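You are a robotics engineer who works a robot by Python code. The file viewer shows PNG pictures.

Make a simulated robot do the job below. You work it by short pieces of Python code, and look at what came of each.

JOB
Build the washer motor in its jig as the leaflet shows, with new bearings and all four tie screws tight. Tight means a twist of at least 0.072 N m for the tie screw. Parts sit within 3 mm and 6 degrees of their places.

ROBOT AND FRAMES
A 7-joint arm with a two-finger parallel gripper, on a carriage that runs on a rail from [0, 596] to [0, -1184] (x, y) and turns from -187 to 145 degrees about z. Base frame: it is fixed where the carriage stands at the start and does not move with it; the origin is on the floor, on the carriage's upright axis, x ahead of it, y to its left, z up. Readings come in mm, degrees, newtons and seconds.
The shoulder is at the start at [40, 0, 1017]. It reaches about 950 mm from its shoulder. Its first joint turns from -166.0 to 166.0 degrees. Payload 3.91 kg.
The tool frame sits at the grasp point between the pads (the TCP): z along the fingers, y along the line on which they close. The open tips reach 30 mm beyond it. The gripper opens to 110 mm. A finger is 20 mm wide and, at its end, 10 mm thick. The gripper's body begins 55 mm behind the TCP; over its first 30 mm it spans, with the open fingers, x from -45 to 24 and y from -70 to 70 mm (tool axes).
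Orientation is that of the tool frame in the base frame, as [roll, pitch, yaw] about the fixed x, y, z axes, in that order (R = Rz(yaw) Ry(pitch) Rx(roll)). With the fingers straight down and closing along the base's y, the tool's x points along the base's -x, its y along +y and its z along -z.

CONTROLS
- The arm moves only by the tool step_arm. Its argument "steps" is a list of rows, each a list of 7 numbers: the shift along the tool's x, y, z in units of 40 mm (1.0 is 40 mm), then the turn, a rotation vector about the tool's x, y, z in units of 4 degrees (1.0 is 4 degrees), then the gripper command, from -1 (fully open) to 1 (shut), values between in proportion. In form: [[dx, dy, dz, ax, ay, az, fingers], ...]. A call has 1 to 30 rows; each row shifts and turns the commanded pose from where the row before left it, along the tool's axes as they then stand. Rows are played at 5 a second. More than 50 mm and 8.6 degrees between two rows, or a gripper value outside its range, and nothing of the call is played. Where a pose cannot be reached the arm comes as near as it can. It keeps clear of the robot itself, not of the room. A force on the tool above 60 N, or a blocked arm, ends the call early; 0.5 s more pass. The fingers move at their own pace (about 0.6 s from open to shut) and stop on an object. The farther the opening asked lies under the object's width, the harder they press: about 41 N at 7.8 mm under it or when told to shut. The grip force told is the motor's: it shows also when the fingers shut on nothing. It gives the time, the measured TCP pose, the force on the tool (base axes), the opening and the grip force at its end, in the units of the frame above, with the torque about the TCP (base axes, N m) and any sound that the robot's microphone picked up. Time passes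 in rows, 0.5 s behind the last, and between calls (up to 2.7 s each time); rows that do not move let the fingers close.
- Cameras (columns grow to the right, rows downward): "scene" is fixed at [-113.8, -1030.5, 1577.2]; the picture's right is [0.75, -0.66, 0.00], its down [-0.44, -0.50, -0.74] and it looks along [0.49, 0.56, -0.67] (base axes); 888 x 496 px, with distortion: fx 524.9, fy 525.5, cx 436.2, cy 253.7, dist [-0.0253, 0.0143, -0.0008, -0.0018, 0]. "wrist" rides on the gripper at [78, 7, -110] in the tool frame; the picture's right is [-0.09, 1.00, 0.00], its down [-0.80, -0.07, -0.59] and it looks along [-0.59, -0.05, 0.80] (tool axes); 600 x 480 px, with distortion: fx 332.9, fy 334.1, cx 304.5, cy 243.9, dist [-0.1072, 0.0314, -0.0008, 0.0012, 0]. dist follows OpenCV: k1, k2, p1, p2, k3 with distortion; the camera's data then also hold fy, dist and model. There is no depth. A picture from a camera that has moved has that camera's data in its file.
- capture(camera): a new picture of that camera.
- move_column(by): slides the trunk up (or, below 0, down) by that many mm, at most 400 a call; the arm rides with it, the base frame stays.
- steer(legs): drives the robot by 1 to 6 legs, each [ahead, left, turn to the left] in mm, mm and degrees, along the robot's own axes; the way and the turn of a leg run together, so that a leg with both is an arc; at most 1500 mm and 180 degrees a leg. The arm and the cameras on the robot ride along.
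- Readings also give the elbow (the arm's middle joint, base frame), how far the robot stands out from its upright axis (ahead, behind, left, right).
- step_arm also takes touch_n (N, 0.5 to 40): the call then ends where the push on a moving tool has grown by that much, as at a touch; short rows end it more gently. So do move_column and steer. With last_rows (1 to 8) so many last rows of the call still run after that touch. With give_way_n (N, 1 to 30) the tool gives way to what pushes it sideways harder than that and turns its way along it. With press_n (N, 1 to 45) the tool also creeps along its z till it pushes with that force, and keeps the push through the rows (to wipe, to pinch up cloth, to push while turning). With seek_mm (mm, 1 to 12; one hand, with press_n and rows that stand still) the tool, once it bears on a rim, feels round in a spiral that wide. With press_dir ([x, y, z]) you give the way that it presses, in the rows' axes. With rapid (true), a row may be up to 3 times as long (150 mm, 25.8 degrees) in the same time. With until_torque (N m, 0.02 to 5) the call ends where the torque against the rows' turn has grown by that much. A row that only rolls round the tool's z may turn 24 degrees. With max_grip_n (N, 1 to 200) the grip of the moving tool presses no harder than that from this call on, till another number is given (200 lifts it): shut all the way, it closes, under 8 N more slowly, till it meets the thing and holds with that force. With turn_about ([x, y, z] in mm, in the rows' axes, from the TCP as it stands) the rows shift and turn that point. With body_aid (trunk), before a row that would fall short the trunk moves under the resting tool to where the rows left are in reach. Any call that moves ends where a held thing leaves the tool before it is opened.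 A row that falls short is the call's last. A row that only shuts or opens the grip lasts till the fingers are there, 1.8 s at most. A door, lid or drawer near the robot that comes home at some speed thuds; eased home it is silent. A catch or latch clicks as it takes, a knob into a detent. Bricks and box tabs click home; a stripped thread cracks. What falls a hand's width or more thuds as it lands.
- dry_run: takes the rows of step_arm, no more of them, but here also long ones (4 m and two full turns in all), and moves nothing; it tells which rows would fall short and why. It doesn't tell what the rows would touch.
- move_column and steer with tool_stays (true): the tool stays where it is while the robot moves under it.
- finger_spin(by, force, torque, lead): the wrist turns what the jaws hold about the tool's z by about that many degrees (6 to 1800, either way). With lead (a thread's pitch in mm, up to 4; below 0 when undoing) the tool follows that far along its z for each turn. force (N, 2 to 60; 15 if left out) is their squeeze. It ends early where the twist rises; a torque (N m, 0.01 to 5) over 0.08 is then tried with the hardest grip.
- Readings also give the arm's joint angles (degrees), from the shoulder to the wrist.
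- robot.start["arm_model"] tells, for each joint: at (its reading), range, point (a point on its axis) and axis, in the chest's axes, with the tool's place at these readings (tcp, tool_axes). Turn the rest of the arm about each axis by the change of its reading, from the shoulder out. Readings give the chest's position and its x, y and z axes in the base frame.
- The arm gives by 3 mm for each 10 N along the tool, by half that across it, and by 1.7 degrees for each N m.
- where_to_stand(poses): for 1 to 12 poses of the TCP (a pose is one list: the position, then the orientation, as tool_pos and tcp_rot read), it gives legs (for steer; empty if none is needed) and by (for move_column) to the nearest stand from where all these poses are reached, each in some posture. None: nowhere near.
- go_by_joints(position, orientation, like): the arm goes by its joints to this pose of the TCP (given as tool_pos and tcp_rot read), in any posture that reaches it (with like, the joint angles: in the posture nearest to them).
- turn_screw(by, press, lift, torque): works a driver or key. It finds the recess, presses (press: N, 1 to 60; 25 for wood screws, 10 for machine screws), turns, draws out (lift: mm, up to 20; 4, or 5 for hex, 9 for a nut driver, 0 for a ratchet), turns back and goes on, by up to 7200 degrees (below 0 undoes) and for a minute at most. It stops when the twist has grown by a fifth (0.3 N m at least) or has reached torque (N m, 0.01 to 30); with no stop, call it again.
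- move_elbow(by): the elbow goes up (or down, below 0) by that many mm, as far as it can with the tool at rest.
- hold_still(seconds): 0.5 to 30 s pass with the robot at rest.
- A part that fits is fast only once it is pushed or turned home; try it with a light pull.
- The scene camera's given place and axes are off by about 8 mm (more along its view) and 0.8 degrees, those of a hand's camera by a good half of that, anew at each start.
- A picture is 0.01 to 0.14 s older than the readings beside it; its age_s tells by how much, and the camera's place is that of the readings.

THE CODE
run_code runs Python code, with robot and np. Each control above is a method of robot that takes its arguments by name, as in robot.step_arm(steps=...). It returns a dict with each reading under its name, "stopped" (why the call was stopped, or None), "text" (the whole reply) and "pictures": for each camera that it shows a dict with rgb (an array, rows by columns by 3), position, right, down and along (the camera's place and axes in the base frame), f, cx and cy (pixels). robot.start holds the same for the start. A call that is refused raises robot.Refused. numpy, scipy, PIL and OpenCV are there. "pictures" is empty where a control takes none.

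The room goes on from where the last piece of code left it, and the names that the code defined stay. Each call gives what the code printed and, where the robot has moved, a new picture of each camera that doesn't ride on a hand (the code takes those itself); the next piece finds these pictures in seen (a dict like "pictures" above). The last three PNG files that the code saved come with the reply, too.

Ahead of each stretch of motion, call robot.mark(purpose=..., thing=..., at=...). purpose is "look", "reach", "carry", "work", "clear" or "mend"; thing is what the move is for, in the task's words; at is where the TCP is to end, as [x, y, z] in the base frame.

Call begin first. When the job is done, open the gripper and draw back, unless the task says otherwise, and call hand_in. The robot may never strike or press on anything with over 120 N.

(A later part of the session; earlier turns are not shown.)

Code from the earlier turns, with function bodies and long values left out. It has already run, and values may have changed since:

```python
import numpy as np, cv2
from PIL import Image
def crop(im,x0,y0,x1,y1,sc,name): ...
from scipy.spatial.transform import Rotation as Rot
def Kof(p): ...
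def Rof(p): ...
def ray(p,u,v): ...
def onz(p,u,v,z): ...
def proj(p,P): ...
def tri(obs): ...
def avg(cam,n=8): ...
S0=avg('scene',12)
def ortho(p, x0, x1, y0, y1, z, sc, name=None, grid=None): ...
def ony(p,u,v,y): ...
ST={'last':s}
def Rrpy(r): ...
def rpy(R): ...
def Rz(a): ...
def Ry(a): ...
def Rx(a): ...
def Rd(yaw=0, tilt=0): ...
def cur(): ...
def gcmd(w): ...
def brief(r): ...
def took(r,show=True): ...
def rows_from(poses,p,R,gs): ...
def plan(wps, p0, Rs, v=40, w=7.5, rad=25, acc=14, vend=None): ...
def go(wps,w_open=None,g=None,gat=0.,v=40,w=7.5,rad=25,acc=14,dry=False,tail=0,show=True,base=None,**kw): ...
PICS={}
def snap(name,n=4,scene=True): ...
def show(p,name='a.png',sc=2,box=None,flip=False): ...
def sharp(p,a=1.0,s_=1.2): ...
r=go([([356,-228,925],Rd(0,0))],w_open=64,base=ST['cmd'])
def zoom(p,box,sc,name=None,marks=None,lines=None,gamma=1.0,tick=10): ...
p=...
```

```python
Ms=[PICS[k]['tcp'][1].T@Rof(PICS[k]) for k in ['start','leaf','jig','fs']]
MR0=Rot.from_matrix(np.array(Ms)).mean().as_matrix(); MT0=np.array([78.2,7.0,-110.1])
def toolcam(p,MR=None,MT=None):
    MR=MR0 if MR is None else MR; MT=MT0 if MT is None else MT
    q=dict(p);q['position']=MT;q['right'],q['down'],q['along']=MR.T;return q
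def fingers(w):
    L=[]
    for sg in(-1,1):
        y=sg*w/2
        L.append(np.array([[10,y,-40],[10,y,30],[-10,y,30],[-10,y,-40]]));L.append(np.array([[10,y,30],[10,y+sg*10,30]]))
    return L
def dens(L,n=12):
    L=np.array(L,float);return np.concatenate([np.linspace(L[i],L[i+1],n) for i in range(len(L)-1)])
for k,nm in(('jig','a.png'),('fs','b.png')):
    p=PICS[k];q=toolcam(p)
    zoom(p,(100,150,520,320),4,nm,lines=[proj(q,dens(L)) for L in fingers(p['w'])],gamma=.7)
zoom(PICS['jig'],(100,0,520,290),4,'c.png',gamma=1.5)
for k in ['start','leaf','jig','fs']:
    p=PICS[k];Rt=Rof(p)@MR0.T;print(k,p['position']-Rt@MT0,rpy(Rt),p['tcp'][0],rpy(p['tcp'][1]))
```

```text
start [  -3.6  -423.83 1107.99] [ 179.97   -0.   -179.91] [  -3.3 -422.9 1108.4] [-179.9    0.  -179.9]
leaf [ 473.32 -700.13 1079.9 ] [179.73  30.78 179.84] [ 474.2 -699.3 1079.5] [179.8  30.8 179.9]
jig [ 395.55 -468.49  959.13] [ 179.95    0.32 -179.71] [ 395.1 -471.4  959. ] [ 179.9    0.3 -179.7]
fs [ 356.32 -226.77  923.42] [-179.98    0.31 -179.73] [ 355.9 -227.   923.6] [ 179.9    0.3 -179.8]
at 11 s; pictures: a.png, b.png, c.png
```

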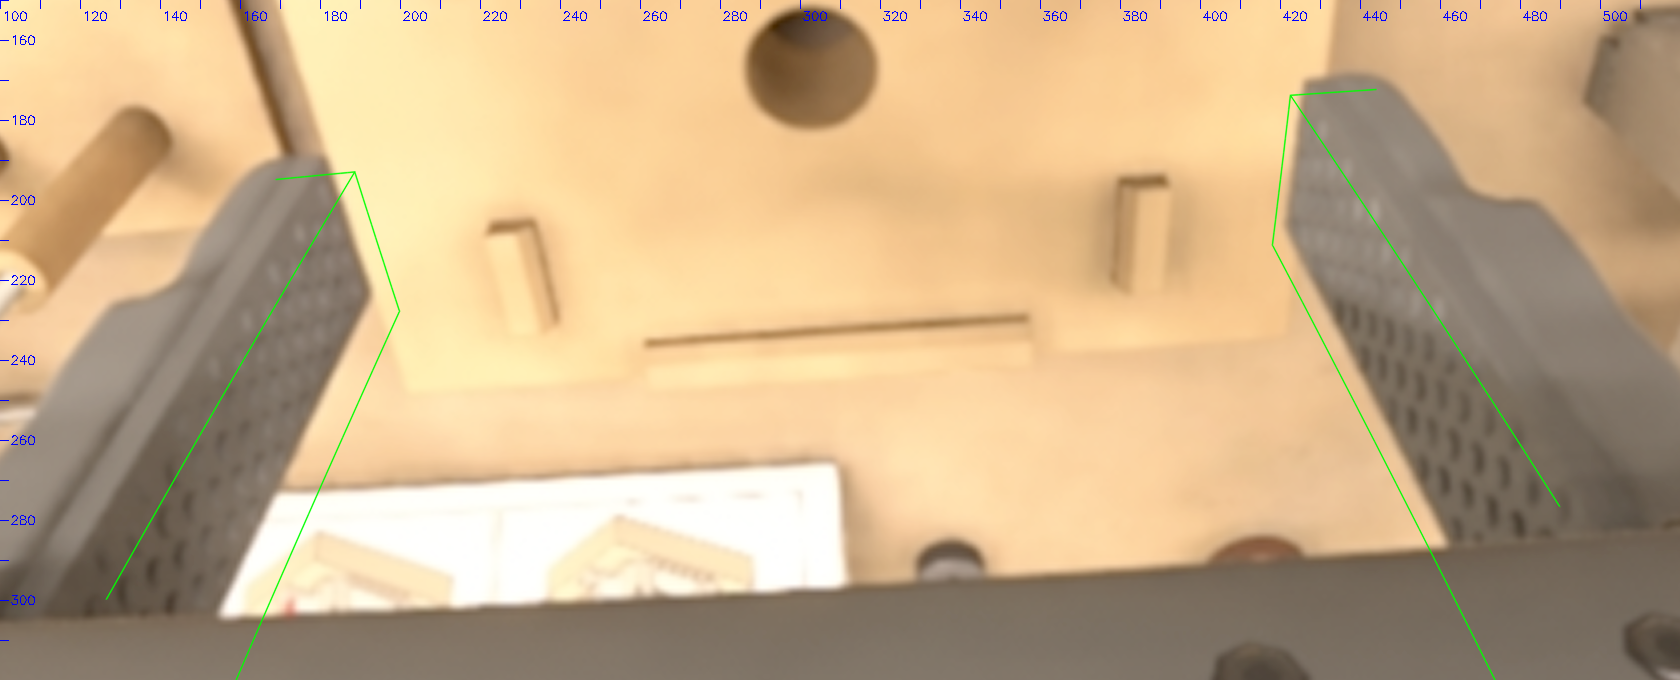

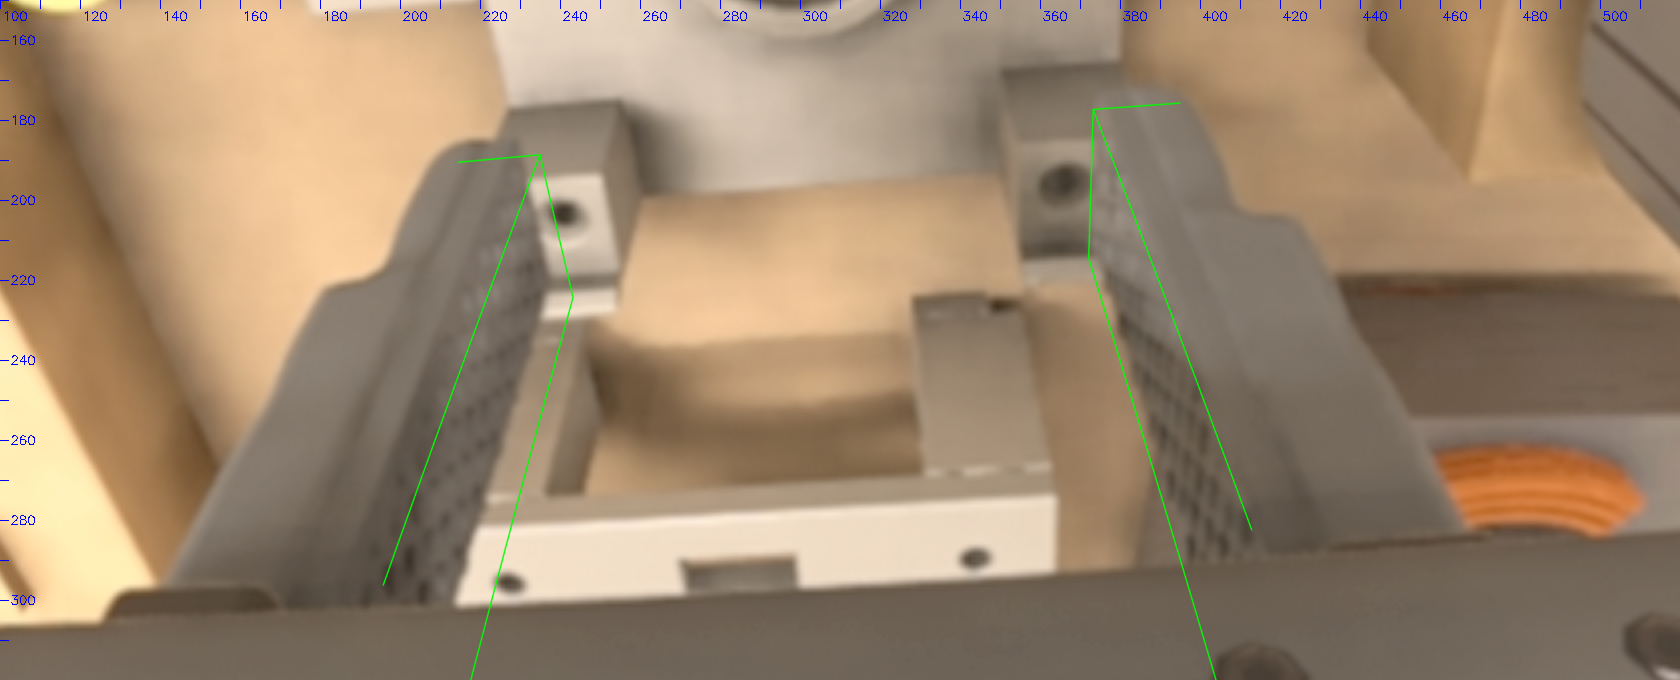

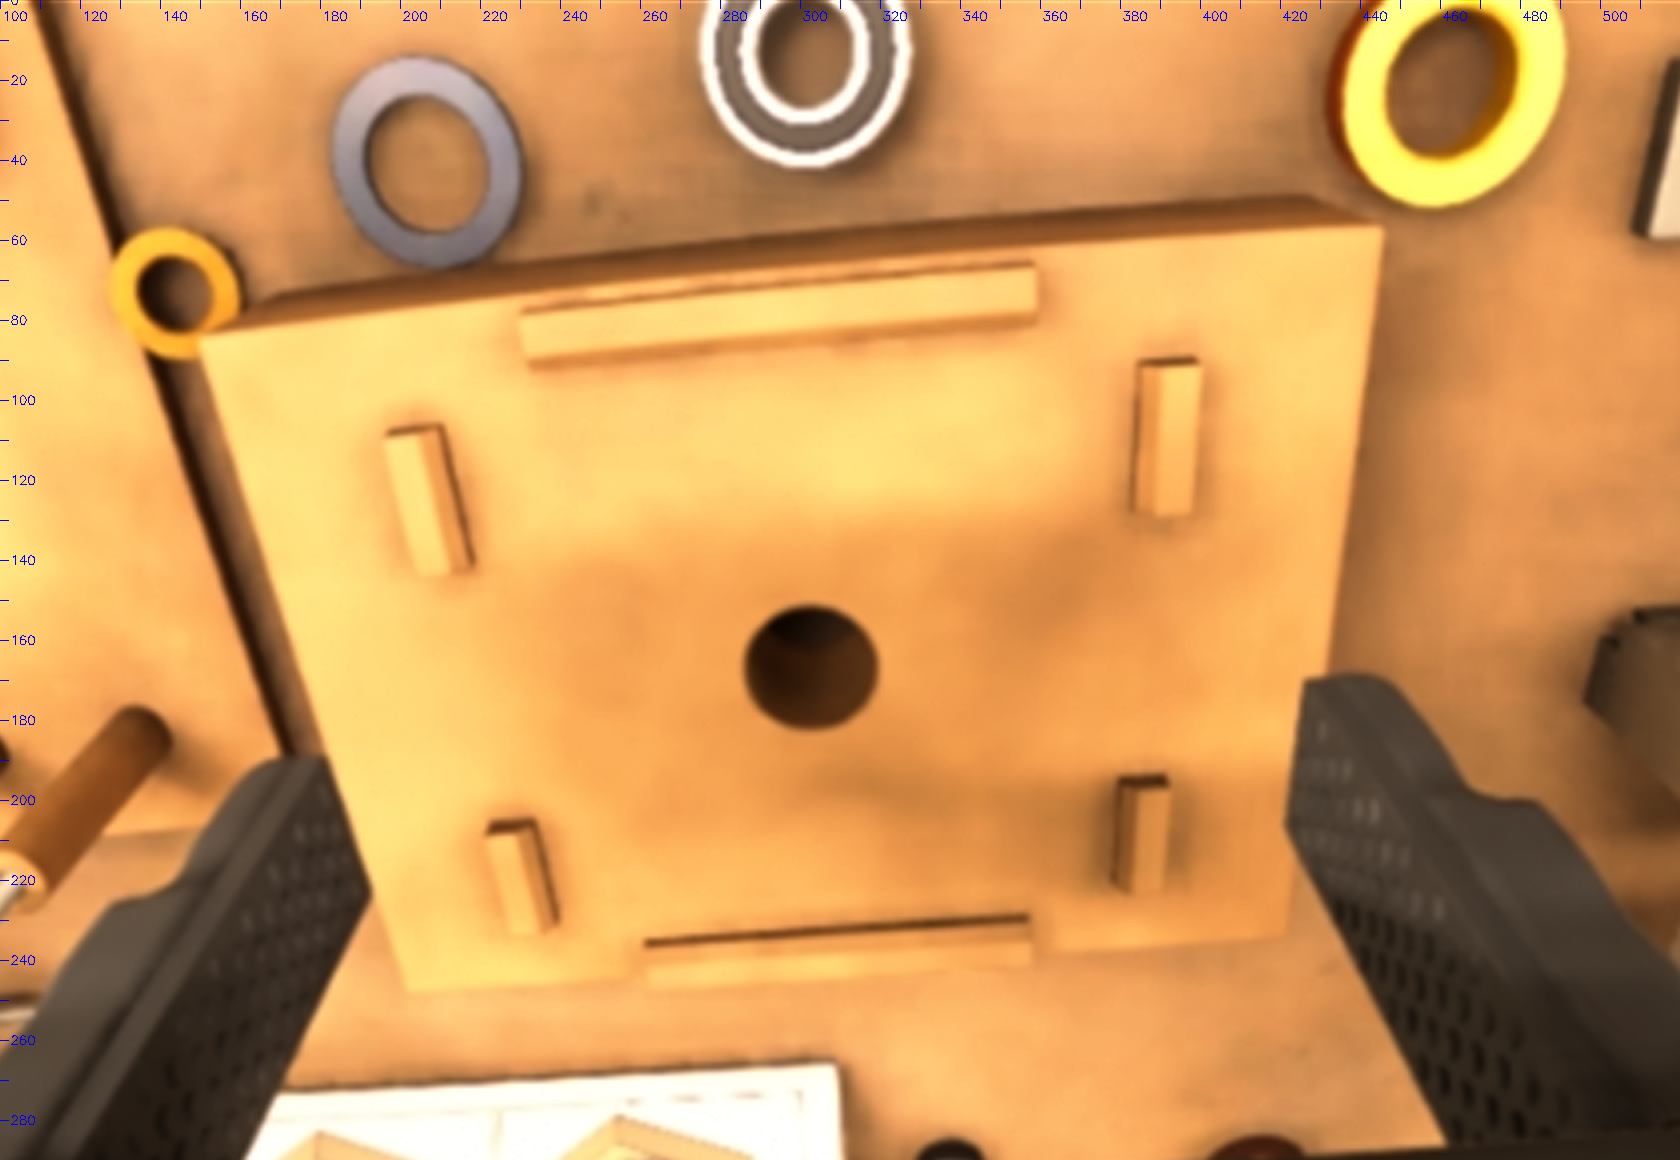

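```python
from scipy.optimize import least_squares
from scipy.ndimage import map_coordinates, gaussian_filter
def rv(v): return cv2.Rodrigues(np.radians(np.array(v,float)))[0]
def fproj(p,pos,Rc,P):
    c=(np.atleast_2d(P)-pos)@Rc
    x=c[:,0]/c[:,2];y=c[:,1]/c[:,2];r2=x*x+y*y;k1,k2,p1,p2,k3=p['dist']
    f=1+k1*r2+k2*r2*r2
    return np.stack([(x*f+2*p1*x*y+p2*(r2+2*x*x))*p['f']+p['cx'],(y*f+p1*(r2+2*y*y)+2*p2*x*y)*p['fy']+p['cy']],1)
PR={}   # name -> current value
PRI={}  # name -> (mean, sigma)
def par(n,v,sig,force=False):
    if n not in PR or force:
        PR[n]=np.array(v,float).ravel().copy();PRI[n]=(PR[n].copy(),np.ones(PR[n].size)*sig)
par('mount',np.zeros(6),np.array([3,3,3,.4,.4,.4]))
par('scam',np.zeros(6),np.array([8,8,8,.8,.8,.8]))
par('fing',[1.5,30,10],np.array([2,.5,1]))
def nomtool(v):
    p=PICS[v]
    if 'nt' not in p:
        Rt=Rof(p)@MR0.T;p['nt']=(p['position']-Rt@MT0,Rt)
    return p['nt']
def toolpose(v,Q=None):
    Q=PR if Q is None else Q
    t,R=nomtool(v);d=Q.get('v_'+v,np.zeros(6));return t+d[:3],rv(d[3:])@R
def mount(Q=None):
    Q=PR if Q is None else Q
    m=Q['mount'];return MT0+m[:3],rv(m[3:])@MR0
RS0=Rof(S0)
def campose(v,Q=None,tool=False):
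    Q=PR if Q is None else Q
    if v.startswith('S_'):
        d=Q['scam'];return S0['position']+d[:3],rv(d[3:])@RS0
    mt,mr=mount(Q)
    if tool: return mt,mr
    t,R=toolpose(v,Q);return t+R@mt,R@mr
def cam(v,tool=False):
    q=dict(PICS[v]);pos,R=campose(v,None,tool);q['position']=pos;q['right'],q['down'],q['along']=R.T;return q
def addview(v,st=.7,sr=.08): par('v_'+v,np.zeros(6),np.array([st,st,st,sr,sr,sr]))
OBS={}  # key -> dict(view, fn, uv, n, sig, tool, deps)
def pobs(name,v,u,w,sig=.6):
    OBS[(name,v)]=dict(v=v,fn=lambda Q,name=name:Q[name][None,:3],uv=np.array([[u,w]],float),n=None,sig=sig,tool=False,deps=[name])
def point(name,obs,sig=.6):
    if name not in PR:
        X,_=tri([(cam(v),u,w) for v,u,w in obs]);par(name,X,200)
    for v,u,w in obs: pobs(name,v,u,w,sig)
def ores(o,Q):
    pos,R=campose(o['v'],Q,o['tool']);d=fproj(PICS[o['v']],pos,R,o['fn'](Q))-o['uv']
    return d.ravel() if o['n'] is None else (d*o['n']).sum(1)
def odeps(o):
    v=o['v'];return o['deps']+(['scam'] if v.startswith('S_') else (['mount'] if o['tool'] else ['mount','v_'+v]))
def solve(free=None,keys=None,it=12,verbose=True):
    keys=list(OBS) if keys is None else keys
    if free is None: free=sorted({d for k in keys for d in odeps(OBS[k]) if d in PR})
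    keys=[k for k in keys if set(odeps(OBS[k]))&set(free)]
    idx={};n=0
    for f in free: idx[f]=n;n+=PR[f].size
    for _ in range(it):
        H=np.zeros((n,n));g=np.zeros(n)
        for f in free:
            m,sg=PRI[f];i=idx[f]+np.arange(m.size);H[i,i]+=1/sg**2;g[i]+=(PR[f]-m)/sg**2
        for k in keys:
            o=OBS[k];r0=ores(o,PR);cols=[];J=[]
            for d in dict.fromkeys(odeps(o)):
                if d in idx:
                    for j in range(PR[d].size):
                        old=PR[d][j];PR[d][j]=old+1e-3;J.append((ores(o,PR)-r0)/1e-3);PR[d][j]=old;cols.append(idx[d]+j)
            J=np.array(J).T;wt=1/o['sig']**2/(1+(r0/o.get('rob',1.5*o['sig']))**2) if _>1 or o['n'] is not None else np.ones_like(r0)/o['sig']**2
            H[np.ix_(cols,cols)]+=J.T@(J*wt[:,None]);g[cols]+=J.T@(wt*r0)
        dx=-np.linalg.solve(H,g)
        for f in free: PR[f]+=dx[idx[f]:idx[f]+PR[f].size]
        if np.abs(dx).max()<2e-3 and _>2: break
    C=np.sqrt(np.diag(np.linalg.inv(H)))
    if verbose:
        for f in free:
            if verbose is True or f in verbose: print(f,PR[f],'+-',C[idx[f]:idx[f]+PR[f].size])
    return keys
def resid(keys,th=0):
    for k in keys:
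        r=ores(OBS[k],PR)
        if np.sqrt(np.mean(r**2))>th: print(k,r if len(r)<=2 else ('n',len(r),'rms %.2f mean %.2f'%(np.sqrt(np.mean(r**2)),r.mean())))
for v in ['start','leaf','jig','fs']: addview(v)
S='S_start'
point('jc1',[('jig',149.75,84.5),(S,461.5,314.7)])
point('jc2',[('jig',446,56.5),(S,398.5,263.2),('fs',72.9,169.7)])
point('jc3',[('jig',421.5,233.5),(S,447,234.2)])
point('jc4',[('jig',202,248),(S,511.3,280.7)])
point('jh',[('jig',302.75,166.75),(S,453.7,270.8)])
point('ww',[('jig',207,40.7),(S,442.2,322.3),('start',259,293)])
point('b1',[('jig',301.3,11.8),(S,415,302.2),('start',297,289.3)])
point('coil',[('jig',463,21),(S,386.8,270.8),('fs',108.1,125.7)])
point('sp',[('jig',143.7,72.9),(S,465.8,331.3)])
point('boss',[('fs',298.4,124.2),(S,356,237.8)])
point('e1',[('fs',191,132.8),(S,375.8,256),('jig',536.5,36.9)])
point('e2',[('fs',409.2,114.6),(S,337.8,223.3)])
point('ph3',[('fs',240.4,203.8),('jig',587.3,106.9)])
point('rh1',[('fs',227.4,295.8),(S,407.3,213.5),('jig',554.9,203.3)])
point('rh2',[('fs',343.8,289.6),(S,384.3,196.7)])
point('rc',[('jig',589.3,248.1),(S,410.2,196.2)])
point('blk',[('fs',491.7,75.7),(S,317.7,208)])
point('l1',[('jig',308.9,265.7),(S,497.5,257.3)])
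point('l2',[('leaf',102.1,28.1),(S,673.8,380.8)],1)
point('l3',[('leaf',170.9,63.3),(S,650.6,336.4)])
point('l4',[('leaf',206.9,58.5),(S,632.5,323.3),('jig',30.9,318.5)])
point('l5',[('leaf',238.1,154.5),(S,648.4,271.8)])
def fobs(v,pts):
    w=PICS[v]['w']
    def fn(Q,w=w):
        o,z,x=Q['fing'];y=w/2+o;return np.array([[x,-y,z],[-x,-y,z],[x,y,z],[-x,y,z]])
    OBS[('fing',v)]=dict(v=v,fn=fn,uv=np.array(pts,float),n=None,sig=.7,tool=True,deps=['fing'])
fobs('jig',[(181.8,189),(193,223.3),(426,170),(421.3,206.3)])
fobs('fs',[(229.5,184.7),(236.3,220),(374,172.5),(372.5,208)])
k=solve();resid(k,.5);print(ores(OBS[('fing','jig')],PR),ores(OBS[('fing','fs')],PR))
```

```text
b1 [ 324.42 -464.44  805.51] +- [1.1  0.78 2.25]
blk [ 316.71 -129.69  855.2 ] +- [1.29 2.23 4.09]
boss [ 347.9  -229.19  812.14] +- [1.24 0.82 2.75]
coil [ 336.09 -358.02  810.44] +- [1.02 0.75 1.69]
e1 [ 348.13 -302.96  807.59] +- [1.03 0.77 1.77]
e2 [ 347.16 -156.94  811.07] +- [1.45 1.38 3.61]
fing [ 0.65 29.93  9.47] +- [0.42 0.49 0.16]
jc1 [ 354.36 -567.13  834.49] +- [1.16 1.01 2.14]
jc2 [ 353.5  -376.74  837.97] +- [0.99 0.71 1.61]
jc3 [ 491.37 -374.84  833.74] +- [3.17 1.92 4.31]
jc4 [ 491.1  -567.2   833.99] +- [1.79 1.04 2.37]
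jh [ 421.5  -471.49  836.17] +- [1.52 0.8  2.73]
l1 [ 550.34 -476.04  798.28] +- [2.53 1.04 3.14]
l2 [ 551.22 -903.85  794.44] +- [2.62 2.27 3.68]
l3 [ 573.63 -832.13  834.49] +- [2.57 1.65 3.19]
l4 [ 572.29 -793.49  836.94] +- [1.96 1.36 2.26]
l5 [ 622.37 -770.59  920.33] +- [3.43 1.31 3.01]
mount [-3.15  0.54  3.67  0.04 -0.44 -0.18] +- [0.83 0.5  1.27 0.16 0.2  0.1 ]
ph3 [ 389.15 -271.48  837.81] +- [1.06 0.75 1.75]
rc [984.44 371.39 301.66] +- [100.34 126.04 115.37]
rh1 [ 449.45 -289.18  863.33] +- [1.16 0.74 1.7 ]
rh2 [ 449.52 -205.69  863.03] +- [2.09 0.89 2.45]
scam [-3.37  5.88 -1.78  0.13 -0.18 -0.06] +- [3.61 3.67 4.03 0.19 0.26 0.15]
sp [ 350.68 -583.28  803.47] +- [1.22 1.05 2.19]
v_fs [ 0.1   0.24  0.27  0.01 -0.01 -0.01] +- [0.57 0.67 0.64 0.08 0.08 0.08]
v_jig [-0.39 -0.27 -0.55 -0.01  0.03  0.02] +- [0.53 0.57 0.61 0.08 0.08 0.07]
v_leaf [ 0.13 -0.06  0.12 -0.01 -0.01  0.  ] +- [0.66 0.66 0.67 0.08 0.08 0.08]
v_start [ 0.19  0.04  0.16  0.   -0.03  0.01] +- [0.69 0.65 0.69 0.08 0.08 0.08]
ww [ 335.83 -533.11  796.95] +- [1.16 0.88 2.14]
('jc2', 'S_start') [-0.25 -1.58]
('rc', 'S_start') [ 0.99 -0.11]
('fing', 'fs') ('n', 8, 'rms 0.84 mean 0.50')
[-0.17 -0.   -0.1  -0.21 -0.54 -0.4  -0.61  0.02] [-0.31 -0.05  1.24 -0.41  0.62  0.56  0.77  1.59]
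at 11 s; pictures: none, as the robot has not moved
```

```python
for k in list(OBS):
    if k[0]=='rc': del OBS[k]
def limg(v):
    p=PICS[v]
    if 'lin' not in p: p['lin']=[gaussian_filter((p['rgb'][...,c]/255.)**1.5*255,.4) for c in range(3)]
    return p['lin']
CUR={}
def curve(key,v,fn,ts,deps,tool=False,sig=.5,pol=0,thr=4,mask=None):
    # fn(Q,ts)->Nx3 ; pol: +1 brighter along the normal (outside for circles)
    CUR[(key,v)]=dict(v=v,fn=fn,ts=np.array(ts,float),deps=deps,tool=tool,sig=sig,pol=pol,thr=thr,mask=mask)
def fmask(v,uv,m=2.5):
    # True where the gripper does not hide the pixel
    p=PICS[v]
    ok=(uv[:,0]>3)&(uv[:,0]<p['rgb'].shape[1]-4)&(uv[:,1]>3)&(uv[:,1]<p['rgb'].shape[0]-4)
    if v.startswith('S_'): return ok
    ok&=uv[:,1]<304-(uv[:,0]-150)*.052-m
    pos,R=campose(v,None,True);w=p['w']/2+.6
    for sg in(-1,1):
        P=np.array([[x,sg*y,z] for x in(-9.7,9.7) for y,z in((w,30),(w+10,29),(w+11,10),(w+19,3),(w+19,-45),(w,-45))])
        h=cv2.convexHull(fproj(p,pos,R,P).astype(np.float32))
        ok&=np.array([cv2.pointPolygonTest(h,(float(a),float(b)),True)<-m for a,b in uv])
    return ok
def measure(k,rng=2.5):
    c=CUR[k];v=c['v'];pos,R=campose(v,None,c['tool']);p=PICS[v];ts=c['ts']
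    uv=fproj(p,pos,R,c['fn'](PR,ts));tg=fproj(p,pos,R,c['fn'](PR,ts+1e-3))-uv;tg/=np.linalg.norm(tg,axis=1)[:,None]
    n=np.stack([-tg[:,1],tg[:,0]],1)
    ok=fmask(v,uv) if c['mask']!='none' else np.ones(len(uv),bool)
    if callable(c['mask']): ok&=c['mask'](uv)
    ss=np.arange(-rng-.5,rng+.51,.1);L=limg(v)
    def samp(o): 
        X=uv[:,None,:]+n[:,None,:]*(ss+o)[None,:,None]
        return np.stack([np.mean([map_coordinates(l,[X[...,1]+tg[:,None,1]*e,X[...,0]+tg[:,None,0]*e],order=1,mode='nearest') for e in(-.7,0,.7)],0) for l in L],-1)
    D=samp(.6)-samp(-.6);G=np.linalg.norm(D,axis=-1)/1.732
    if c['pol']: G=G*(np.sign(D.sum(-1))==c['pol'])
    G=gaussian_filter(G,(0,3),mode='nearest')
    pk=np.zeros_like(G,bool);pk[:,1:-1]=(G[:,1:-1]>=G[:,:-2])&(G[:,1:-1]>G[:,2:])
    Sc=G*pk*np.exp(-.5*(ss/rng)**2)[None];j=Sc.argmax(1);ok&=Sc.max(1)>c['thr']
    ok&=np.abs(ss[j])<=rng
    if ok.sum()<2: OBS.pop(k,None);return
    t2=ts[ok];sp=np.median(np.linalg.norm(np.diff(uv,axis=0),axis=1))
    OBS[k]=dict(v=v,fn=lambda Q,c=c,t2=t2:c['fn'](Q,t2),uv=(uv+n*ss[j][:,None])[ok],n=n[ok],sig=c['sig']*np.sqrt(max(1,ok.sum()/8)),rob=.5,tool=c['tool'],deps=c['deps'])
def circ_fn(cf):
    def fn(Q,t):
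        x,y,z,r=cf(Q);return np.stack([x+r*np.cos(t),y+r*np.sin(t),np.full_like(t,z)],1)
    return fn
def circle(key,views,cf,deps,a0=0,a1=360,n=48,**kw):
    ks=[]
    for v in views: curve(key,v,circ_fn(cf),np.radians(np.linspace(a0,a1,n,endpoint=(a1-a0)<360)),deps,**kw);ks.append((key,v))
    return ks
def line(key,views,lf,deps,t0=.08,t1=.92,n=24,**kw):
    def fn(Q,t):
        a,b=lf(Q);return np.array(a)[None]+(np.array(b)-np.array(a))[None]*t[:,None]
    ks=[]
    for v in views: curve(key,v,fn,np.linspace(t0,t1,n),deps,**kw);ks.append((key,v))
    return ks
def loc(P,x,y,z): # P=(x,y,z,yaw)
    c,s_=np.cos(np.radians(P[3])),np.sin(np.radians(P[3]));return np.array([P[0]+c*x-s_*y,P[1]+s_*x+c*y,P[2]+z])
def fit(keys,free=None,rngs=(3,2,1.5),allobs=False,extra=[],verbose=True):
    for i,rg in enumerate(rngs):
        for k in keys: measure(k,rg)
        kk=None if allobs else [k for k in keys if k in OBS]+extra
        solve(free,kk,verbose=verbose if i==len(rngs)-1 else False)
def overlay(v,box,sc,name='a.png',keys=None,extra=[],**kw):
    L=[];M=[]
    for k,c in CUR.items():
        if k[1]==v and (keys is None or k in keys):
            pos,R=campose(v,None,c['tool']);L.append(fproj(PICS[v],pos,R,c['fn'](PR,c['ts'])))
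            if k in OBS: M+=list(OBS[k]['uv'])
    for e in extra: L.append((fproj(PICS[v],*campose(v),e),(0,255,255)))
    return zoom(PICS[v],box,sc,name,marks=M,lines=L,**kw)
def ring(name,init,views,sig=30,**kw):
    par(name,init,sig);return circle(name,views,lambda Q:Q[name],[name],**kw)
def ring2(name,init,views,sig=30,**kw):
    par(name,init,sig)
    return circle(name+'o',views,lambda Q:Q[name][:4],[name],**kw)+circle(name+'i',views,lambda Q:Q[name][[0,1,2,4]],[name],**kw)
for nm in ['ww','b1','coil','sp','jh','jc1','jc2','jc3','jc4','e1','e2','boss']:
    for k in list(OBS):
        if k[0]==nm: del OBS[k]
K=[]
K+=ring2('WW',[335.8,-533.1,797,17,11.5],['jig',S,'start'])
K+=ring2('COIL',[336.1,-358,810.4,18,11],['jig',S,'fs'])
K+=ring('JH',[421.5,-471.5,836,11],['jig',S,'fs'])
par('JIG',[422.5,-471.5,835.5,0,69,95],30)
for i,(a,b) in enumerate([((-1,-1),(-1,1)),((-1,1),(1,1)),((1,1),(1,-1)),((1,-1),(-1,-1))]):
    K+=line('jige%d'%i,['jig',S,'fs'],lambda Q,a=a,b=b:(loc(Q['JIG'],a[0]*Q['JIG'][4],a[1]*Q['JIG'][5],0),loc(Q['JIG'],b[0]*Q['JIG'][4],b[1]*Q['JIG'][5],0)),['JIG'],n=40,t0=.03,t1=.97)
par('FS',[347.8,-229.5,807,0],30);par('FSd',[73,7,21,17,5.5,7.5],10) # ear y, ear hole r, boss ro, ri, boss h, bore r
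K+=circle('fse1',['jig','fs',S],lambda Q:[*loc(Q['FS'],0,-Q['FSd'][0],0),Q['FSd'][1]],['FS','FSd'])
K+=circle('fse2',['fs',S],lambda Q:[*loc(Q['FS'],0,Q['FSd'][0],0),Q['FSd'][1]],['FS','FSd'])
K+=circle('fsbo',['fs',S],lambda Q:[*loc(Q['FS'],0,0,Q['FSd'][4]),Q['FSd'][2]],['FS','FSd'])
K+=circle('fsbi',['fs',S],lambda Q:[*loc(Q['FS'],0,0,Q['FSd'][4]),Q['FSd'][3]],['FS','FSd'])
K+=circle('fsh',['fs'],lambda Q:[*loc(Q['FS'],0,0,0),Q['FSd'][5]],['FS','FSd'])
overlay('jig',(100,0,600,290),3,'a.png');overlay('fs',(0,0,460,290),3.5,'b.png');overlay(S,(300,200,520,345),6,'c.png')
```

```text
at 11 s; pictures: a.png, b.png, c.png
```

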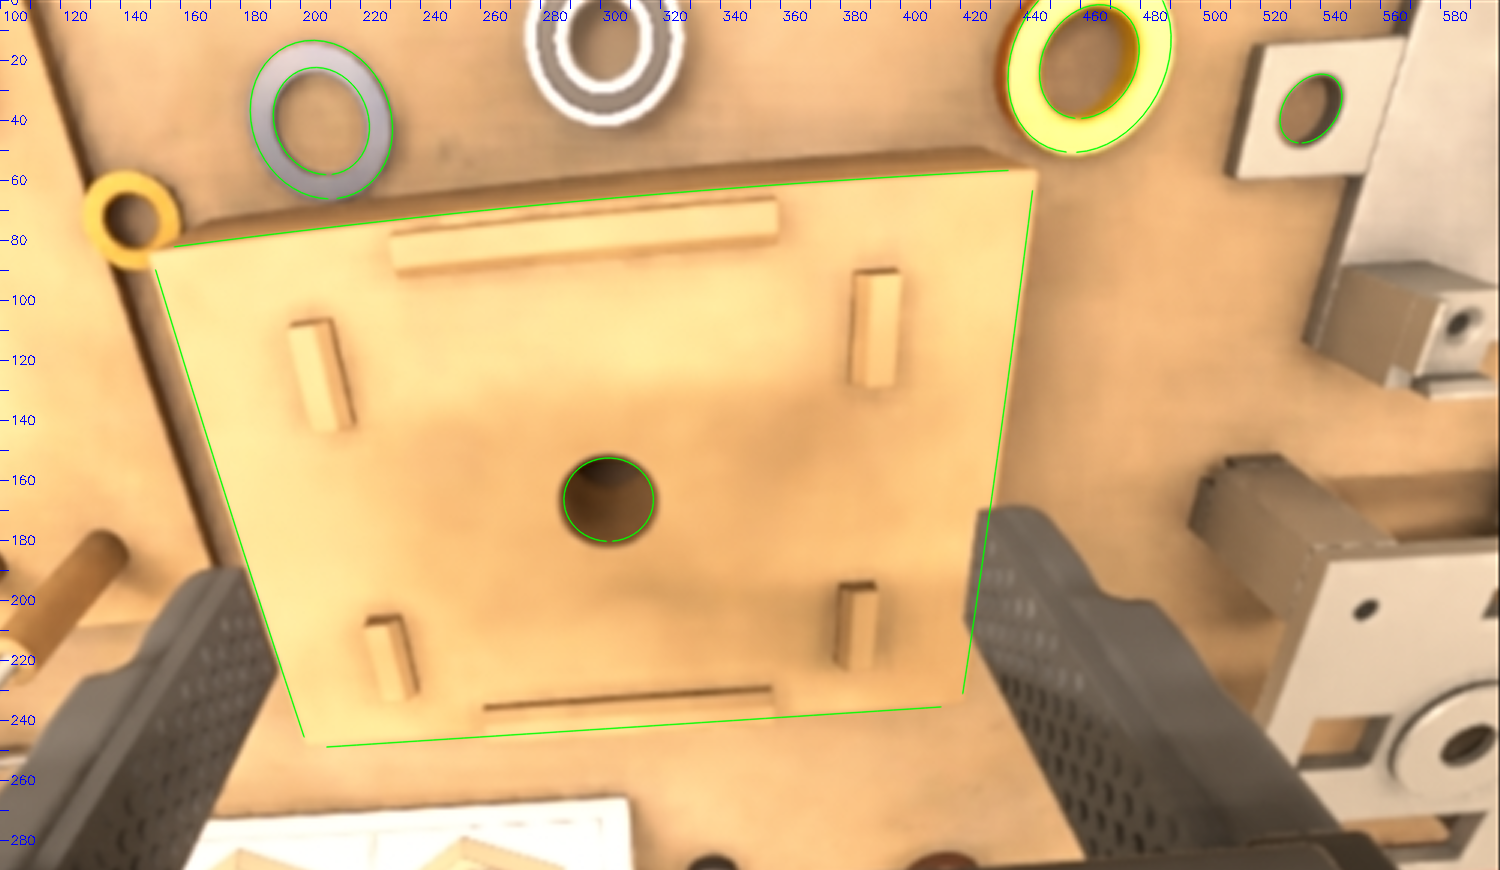

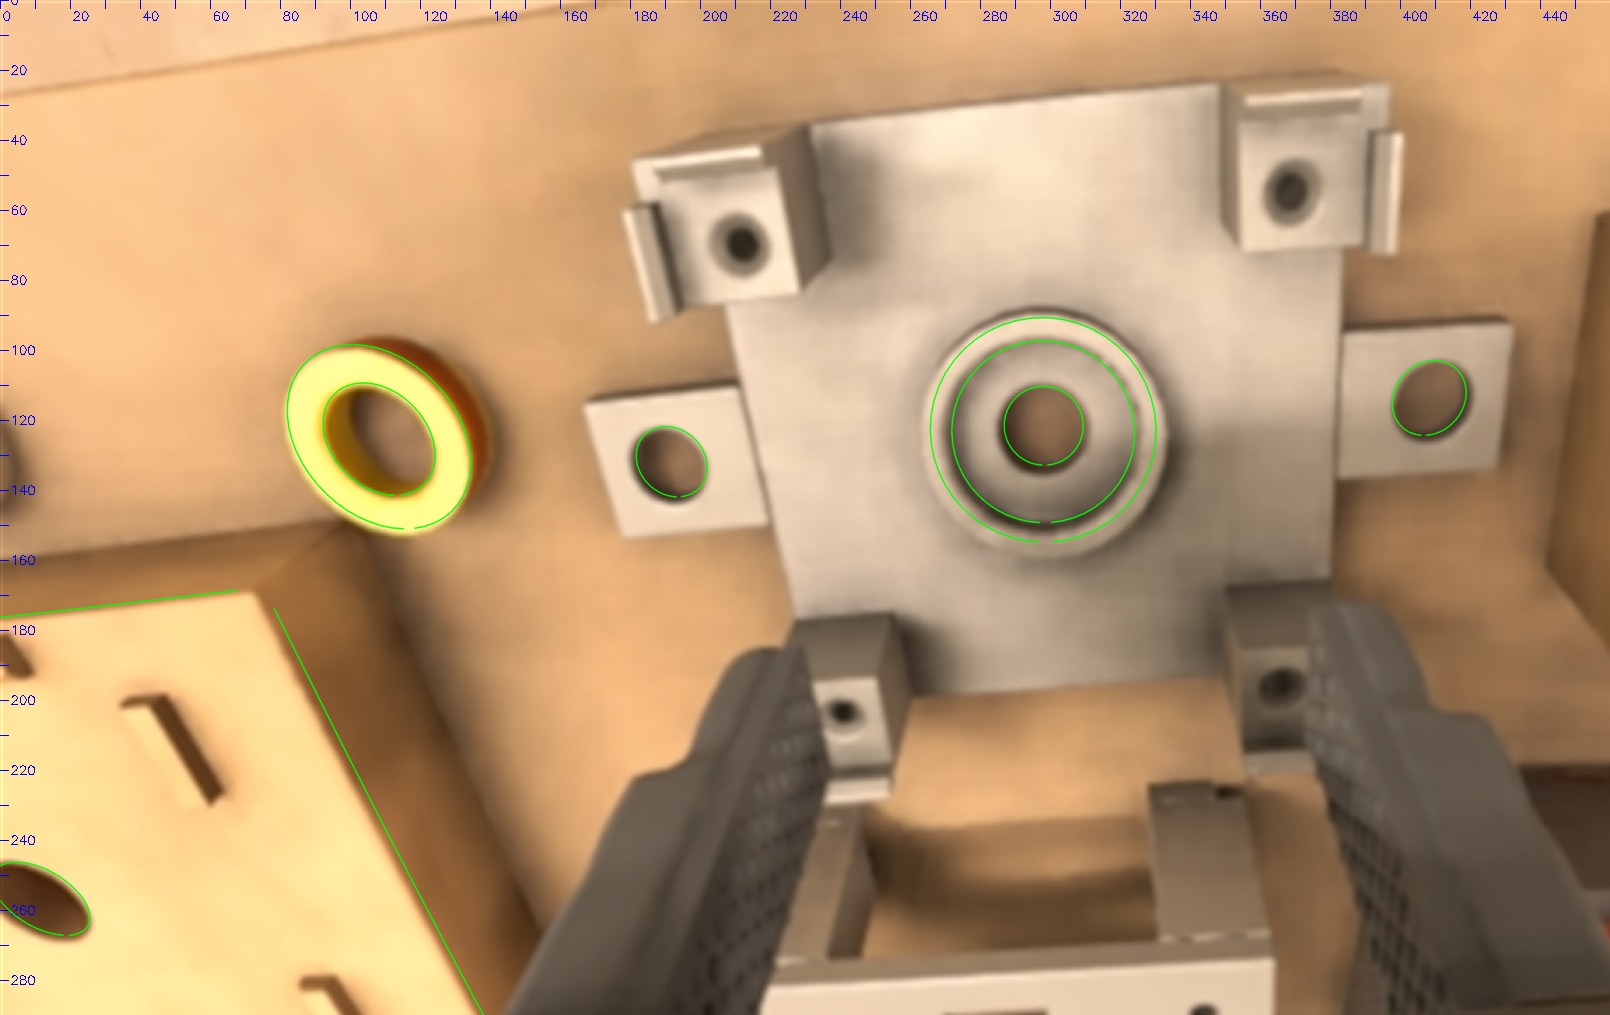

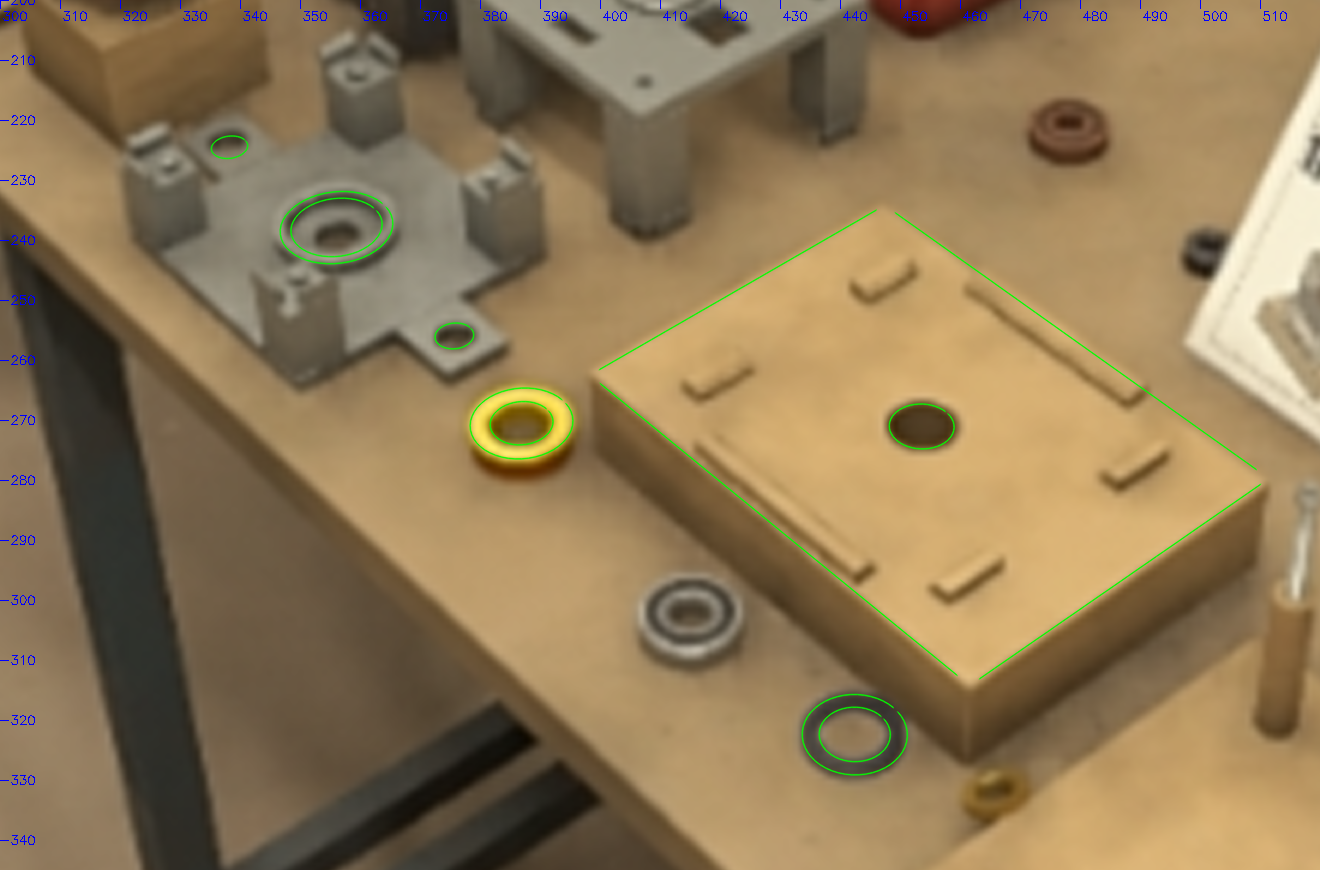

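```python
c=cam('fs')
for uv in [(232,35.5),(348,24),(261,199),(349,193.5),(208,88),(226,175),(383,72),(380,164)]: print(onz(c,*uv,806)-[347.8,-229.5,0])
for uv in [(211.4,69.8),(369.2,54.8),(240.4,203.8),(366.8,196.2)]: print(onz(c,*uv,838)-[347.8,-229.5,0])
PR['FSd'][:]=[73,7.6,22.6,18,5.5,8.3];PR['JH'][3]=12
par('FSp',[56,56,42,32,4.5],10)
def fsl(a,b): return lambda Q:(loc(Q['FS'],a[0]*Q['FSp'][0],a[1]*Q['FSp'][1],0),loc(Q['FS'],b[0]*Q['FSp'][0],b[1]*Q['FSp'][1],0))
K+=line('fsl0',['fs'],fsl((-1,-1),(-1,1)),['FS','FSp'],t0=.25,t1=.75)
K+=line('fsl1',['fs'],fsl((1,-1),(1,1)),['FS','FSp'],t0=.25,t1=.75)
K+=line('fsl2',['fs'],fsl((-1,-1),(1,-1)),['FS','FSp'],t0=.27,t1=.78)
K+=line('fsl3',['fs'],fsl((-1,1),(1,1)),['FS','FSp'],t0=.27,t1=.78)
for i,(sx,sy,u,v_) in enumerate([(-1,-1,211.4,69.8),(-1,1,369.2,54.8),(1,-1,240.4,203.8),(1,1,366.8,196.2)]):
    OBS[('fsph%d'%i,'fs')]=dict(v='fs',fn=lambda Q,sx=sx,sy=sy:loc(Q['FS'],sx*Q['FSp'][2],sy*Q['FSp'][2],Q['FSp'][3])[None],uv=np.array([[u,v_]]),n=None,sig=.5,tool=False,deps=['FS','FSp'])
OBS[('fsph2','jig')]=dict(OBS[('fsph2','fs')],v='jig',uv=np.array([[587.0,107.0]]))
for k in list(OBS):
    if k[0]=='ph3': del OBS[k]
fit(K,allobs=True)
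resid(list(OBS),.45)
overlay('jig',(100,0,600,290),3,'a.png');overlay('fs',(0,0,460,290),3.5,'b.png');overlay(S,(300,200,520,345),6,'c.png')
```

```text
[-54.45 -34.23 806.  ]
[-54.43  34.01 806.  ]
[ 56.63 -33.91 806.  ]
[ 57.38  33.5  806.  ]
[-26.64 -55.34 806.  ]
[ 34.39 -56.57 806.  ]
[-26.69  55.34 806.  ]
[ 35.02  55.99 806.  ]
[-41.34 -41.99 838.  ]
[-41.35  41.37 838.  ]
[ 41.34 -41.93 838.  ]
[ 42.48  41.83 838.  ]
COIL [ 336.97 -359.19  809.48   18.26   10.99] +- [0.92 0.56 1.47 0.11 0.1 ]
FS [ 348.93 -229.8   805.82   -0.  ] +- [0.92 0.67 1.52 0.13]
FSd [74.05  7.65 22.54 18.8   5.88  8.87] +- [0.28 0.07 0.16 0.15 0.43 0.13]
FSp [55.44 55.5  42.12 29.83  4.5 ] +- [ 0.22  0.23  0.18  0.4  10.  ]
JH [ 421.69 -473.    837.33   12.2 ] +- [1.03 0.59 1.47 0.12]
JIG [ 421.55 -473.15  837.15   -0.04   68.04   95.23] +- [1.03 0.58 1.43 0.12 0.22 0.28]
WW [ 336.02 -534.69  798.6    16.67   10.93] +- [1.02 0.68 1.56 0.14 0.15]
blk [ 317.55 -128.12  851.44] +- [1.17 1.87 3.35]
fing [ 0.61 29.95  9.46] +- [0.41 0.49 0.16]
l1 [ 547.9  -477.92  801.82] +- [2.31 0.89 2.73]
l2 [ 548.08 -901.26  800.77] +- [2.46 2.   3.3 ]
l3 [ 570.11 -830.52  840.18] +- [2.31 1.37 2.65]
l4 [ 569.51 -792.61  841.56] +- [1.76 1.17 1.79]
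l5 [ 617.49 -769.76  924.93] +- [2.94 1.11 2.44]
mount [-2.99  1.48  4.05  0.35 -0.55 -0.06] +- [0.72 0.36 1.21 0.11 0.13 0.1 ]
rh1 [ 450.65 -289.82  861.78] +- [1.09 0.68 1.53]
rh2 [ 450.58 -205.64  861.52] +- [1.93 0.84 2.18]
scam [ 6.79  6.57 -5.38  0.09 -0.04  0.31] +- [3.56 3.07 4.08 0.17 0.23 0.15]
v_fs [ 0.01  0.53 -0.05  0.    0.   -0.01] +- [0.54 0.64 0.56 0.07 0.07 0.07]
v_jig [-0.51 -1.15 -0.14 -0.06  0.01 -0.01] +- [0.51 0.5  0.55 0.07 0.08 0.07]
v_leaf [ 0.27  0.17  0.18  0.   -0.02  0.01] +- [0.65 0.65 0.67 0.08 0.08 0.08]
v_start [ 0.17  0.41  0.05  0.03 -0.01  0.04] +- [0.67 0.63 0.67 0.08 0.07 0.08]
('blk', 'S_start') [-0.69  0.06]
('l2', 'S_start') [-0.56  0.47]
('fing', 'fs') ('n', 8, 'rms 0.86 mean 0.47')
('fsph2', 'fs') [0.39 0.87]
('fsph2', 'jig') [-0.11  1.26]
('WWo', 'jig') ('n', 48, 'rms 0.46 mean 0.18')
('WWo', 'S_start') ('n', 48, 'rms 0.47 mean -0.40')
('WWi', 'jig') ('n', 48, 'rms 0.64 mean -0.37')
('WWi', 'start') ('n', 33, 'rms 0.49 mean 0.46')
('jige2', 'S_start') ('n', 39, 'rms 0.83 mean 0.47')
('fse2', 'S_start') ('n', 48, 'rms 0.49 mean 0.30')
('fsbo', 'fs') ('n', 48, 'rms 0.57 mean -0.29')
('fsbo', 'S_start') ('n', 43, 'rms 0.88 mean 0.74')
('fsbi', 'S_start') ('n', 48, 'rms 0.65 mean -0.32')
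at 11 s; pictures: a.png, b.png, c.png
```

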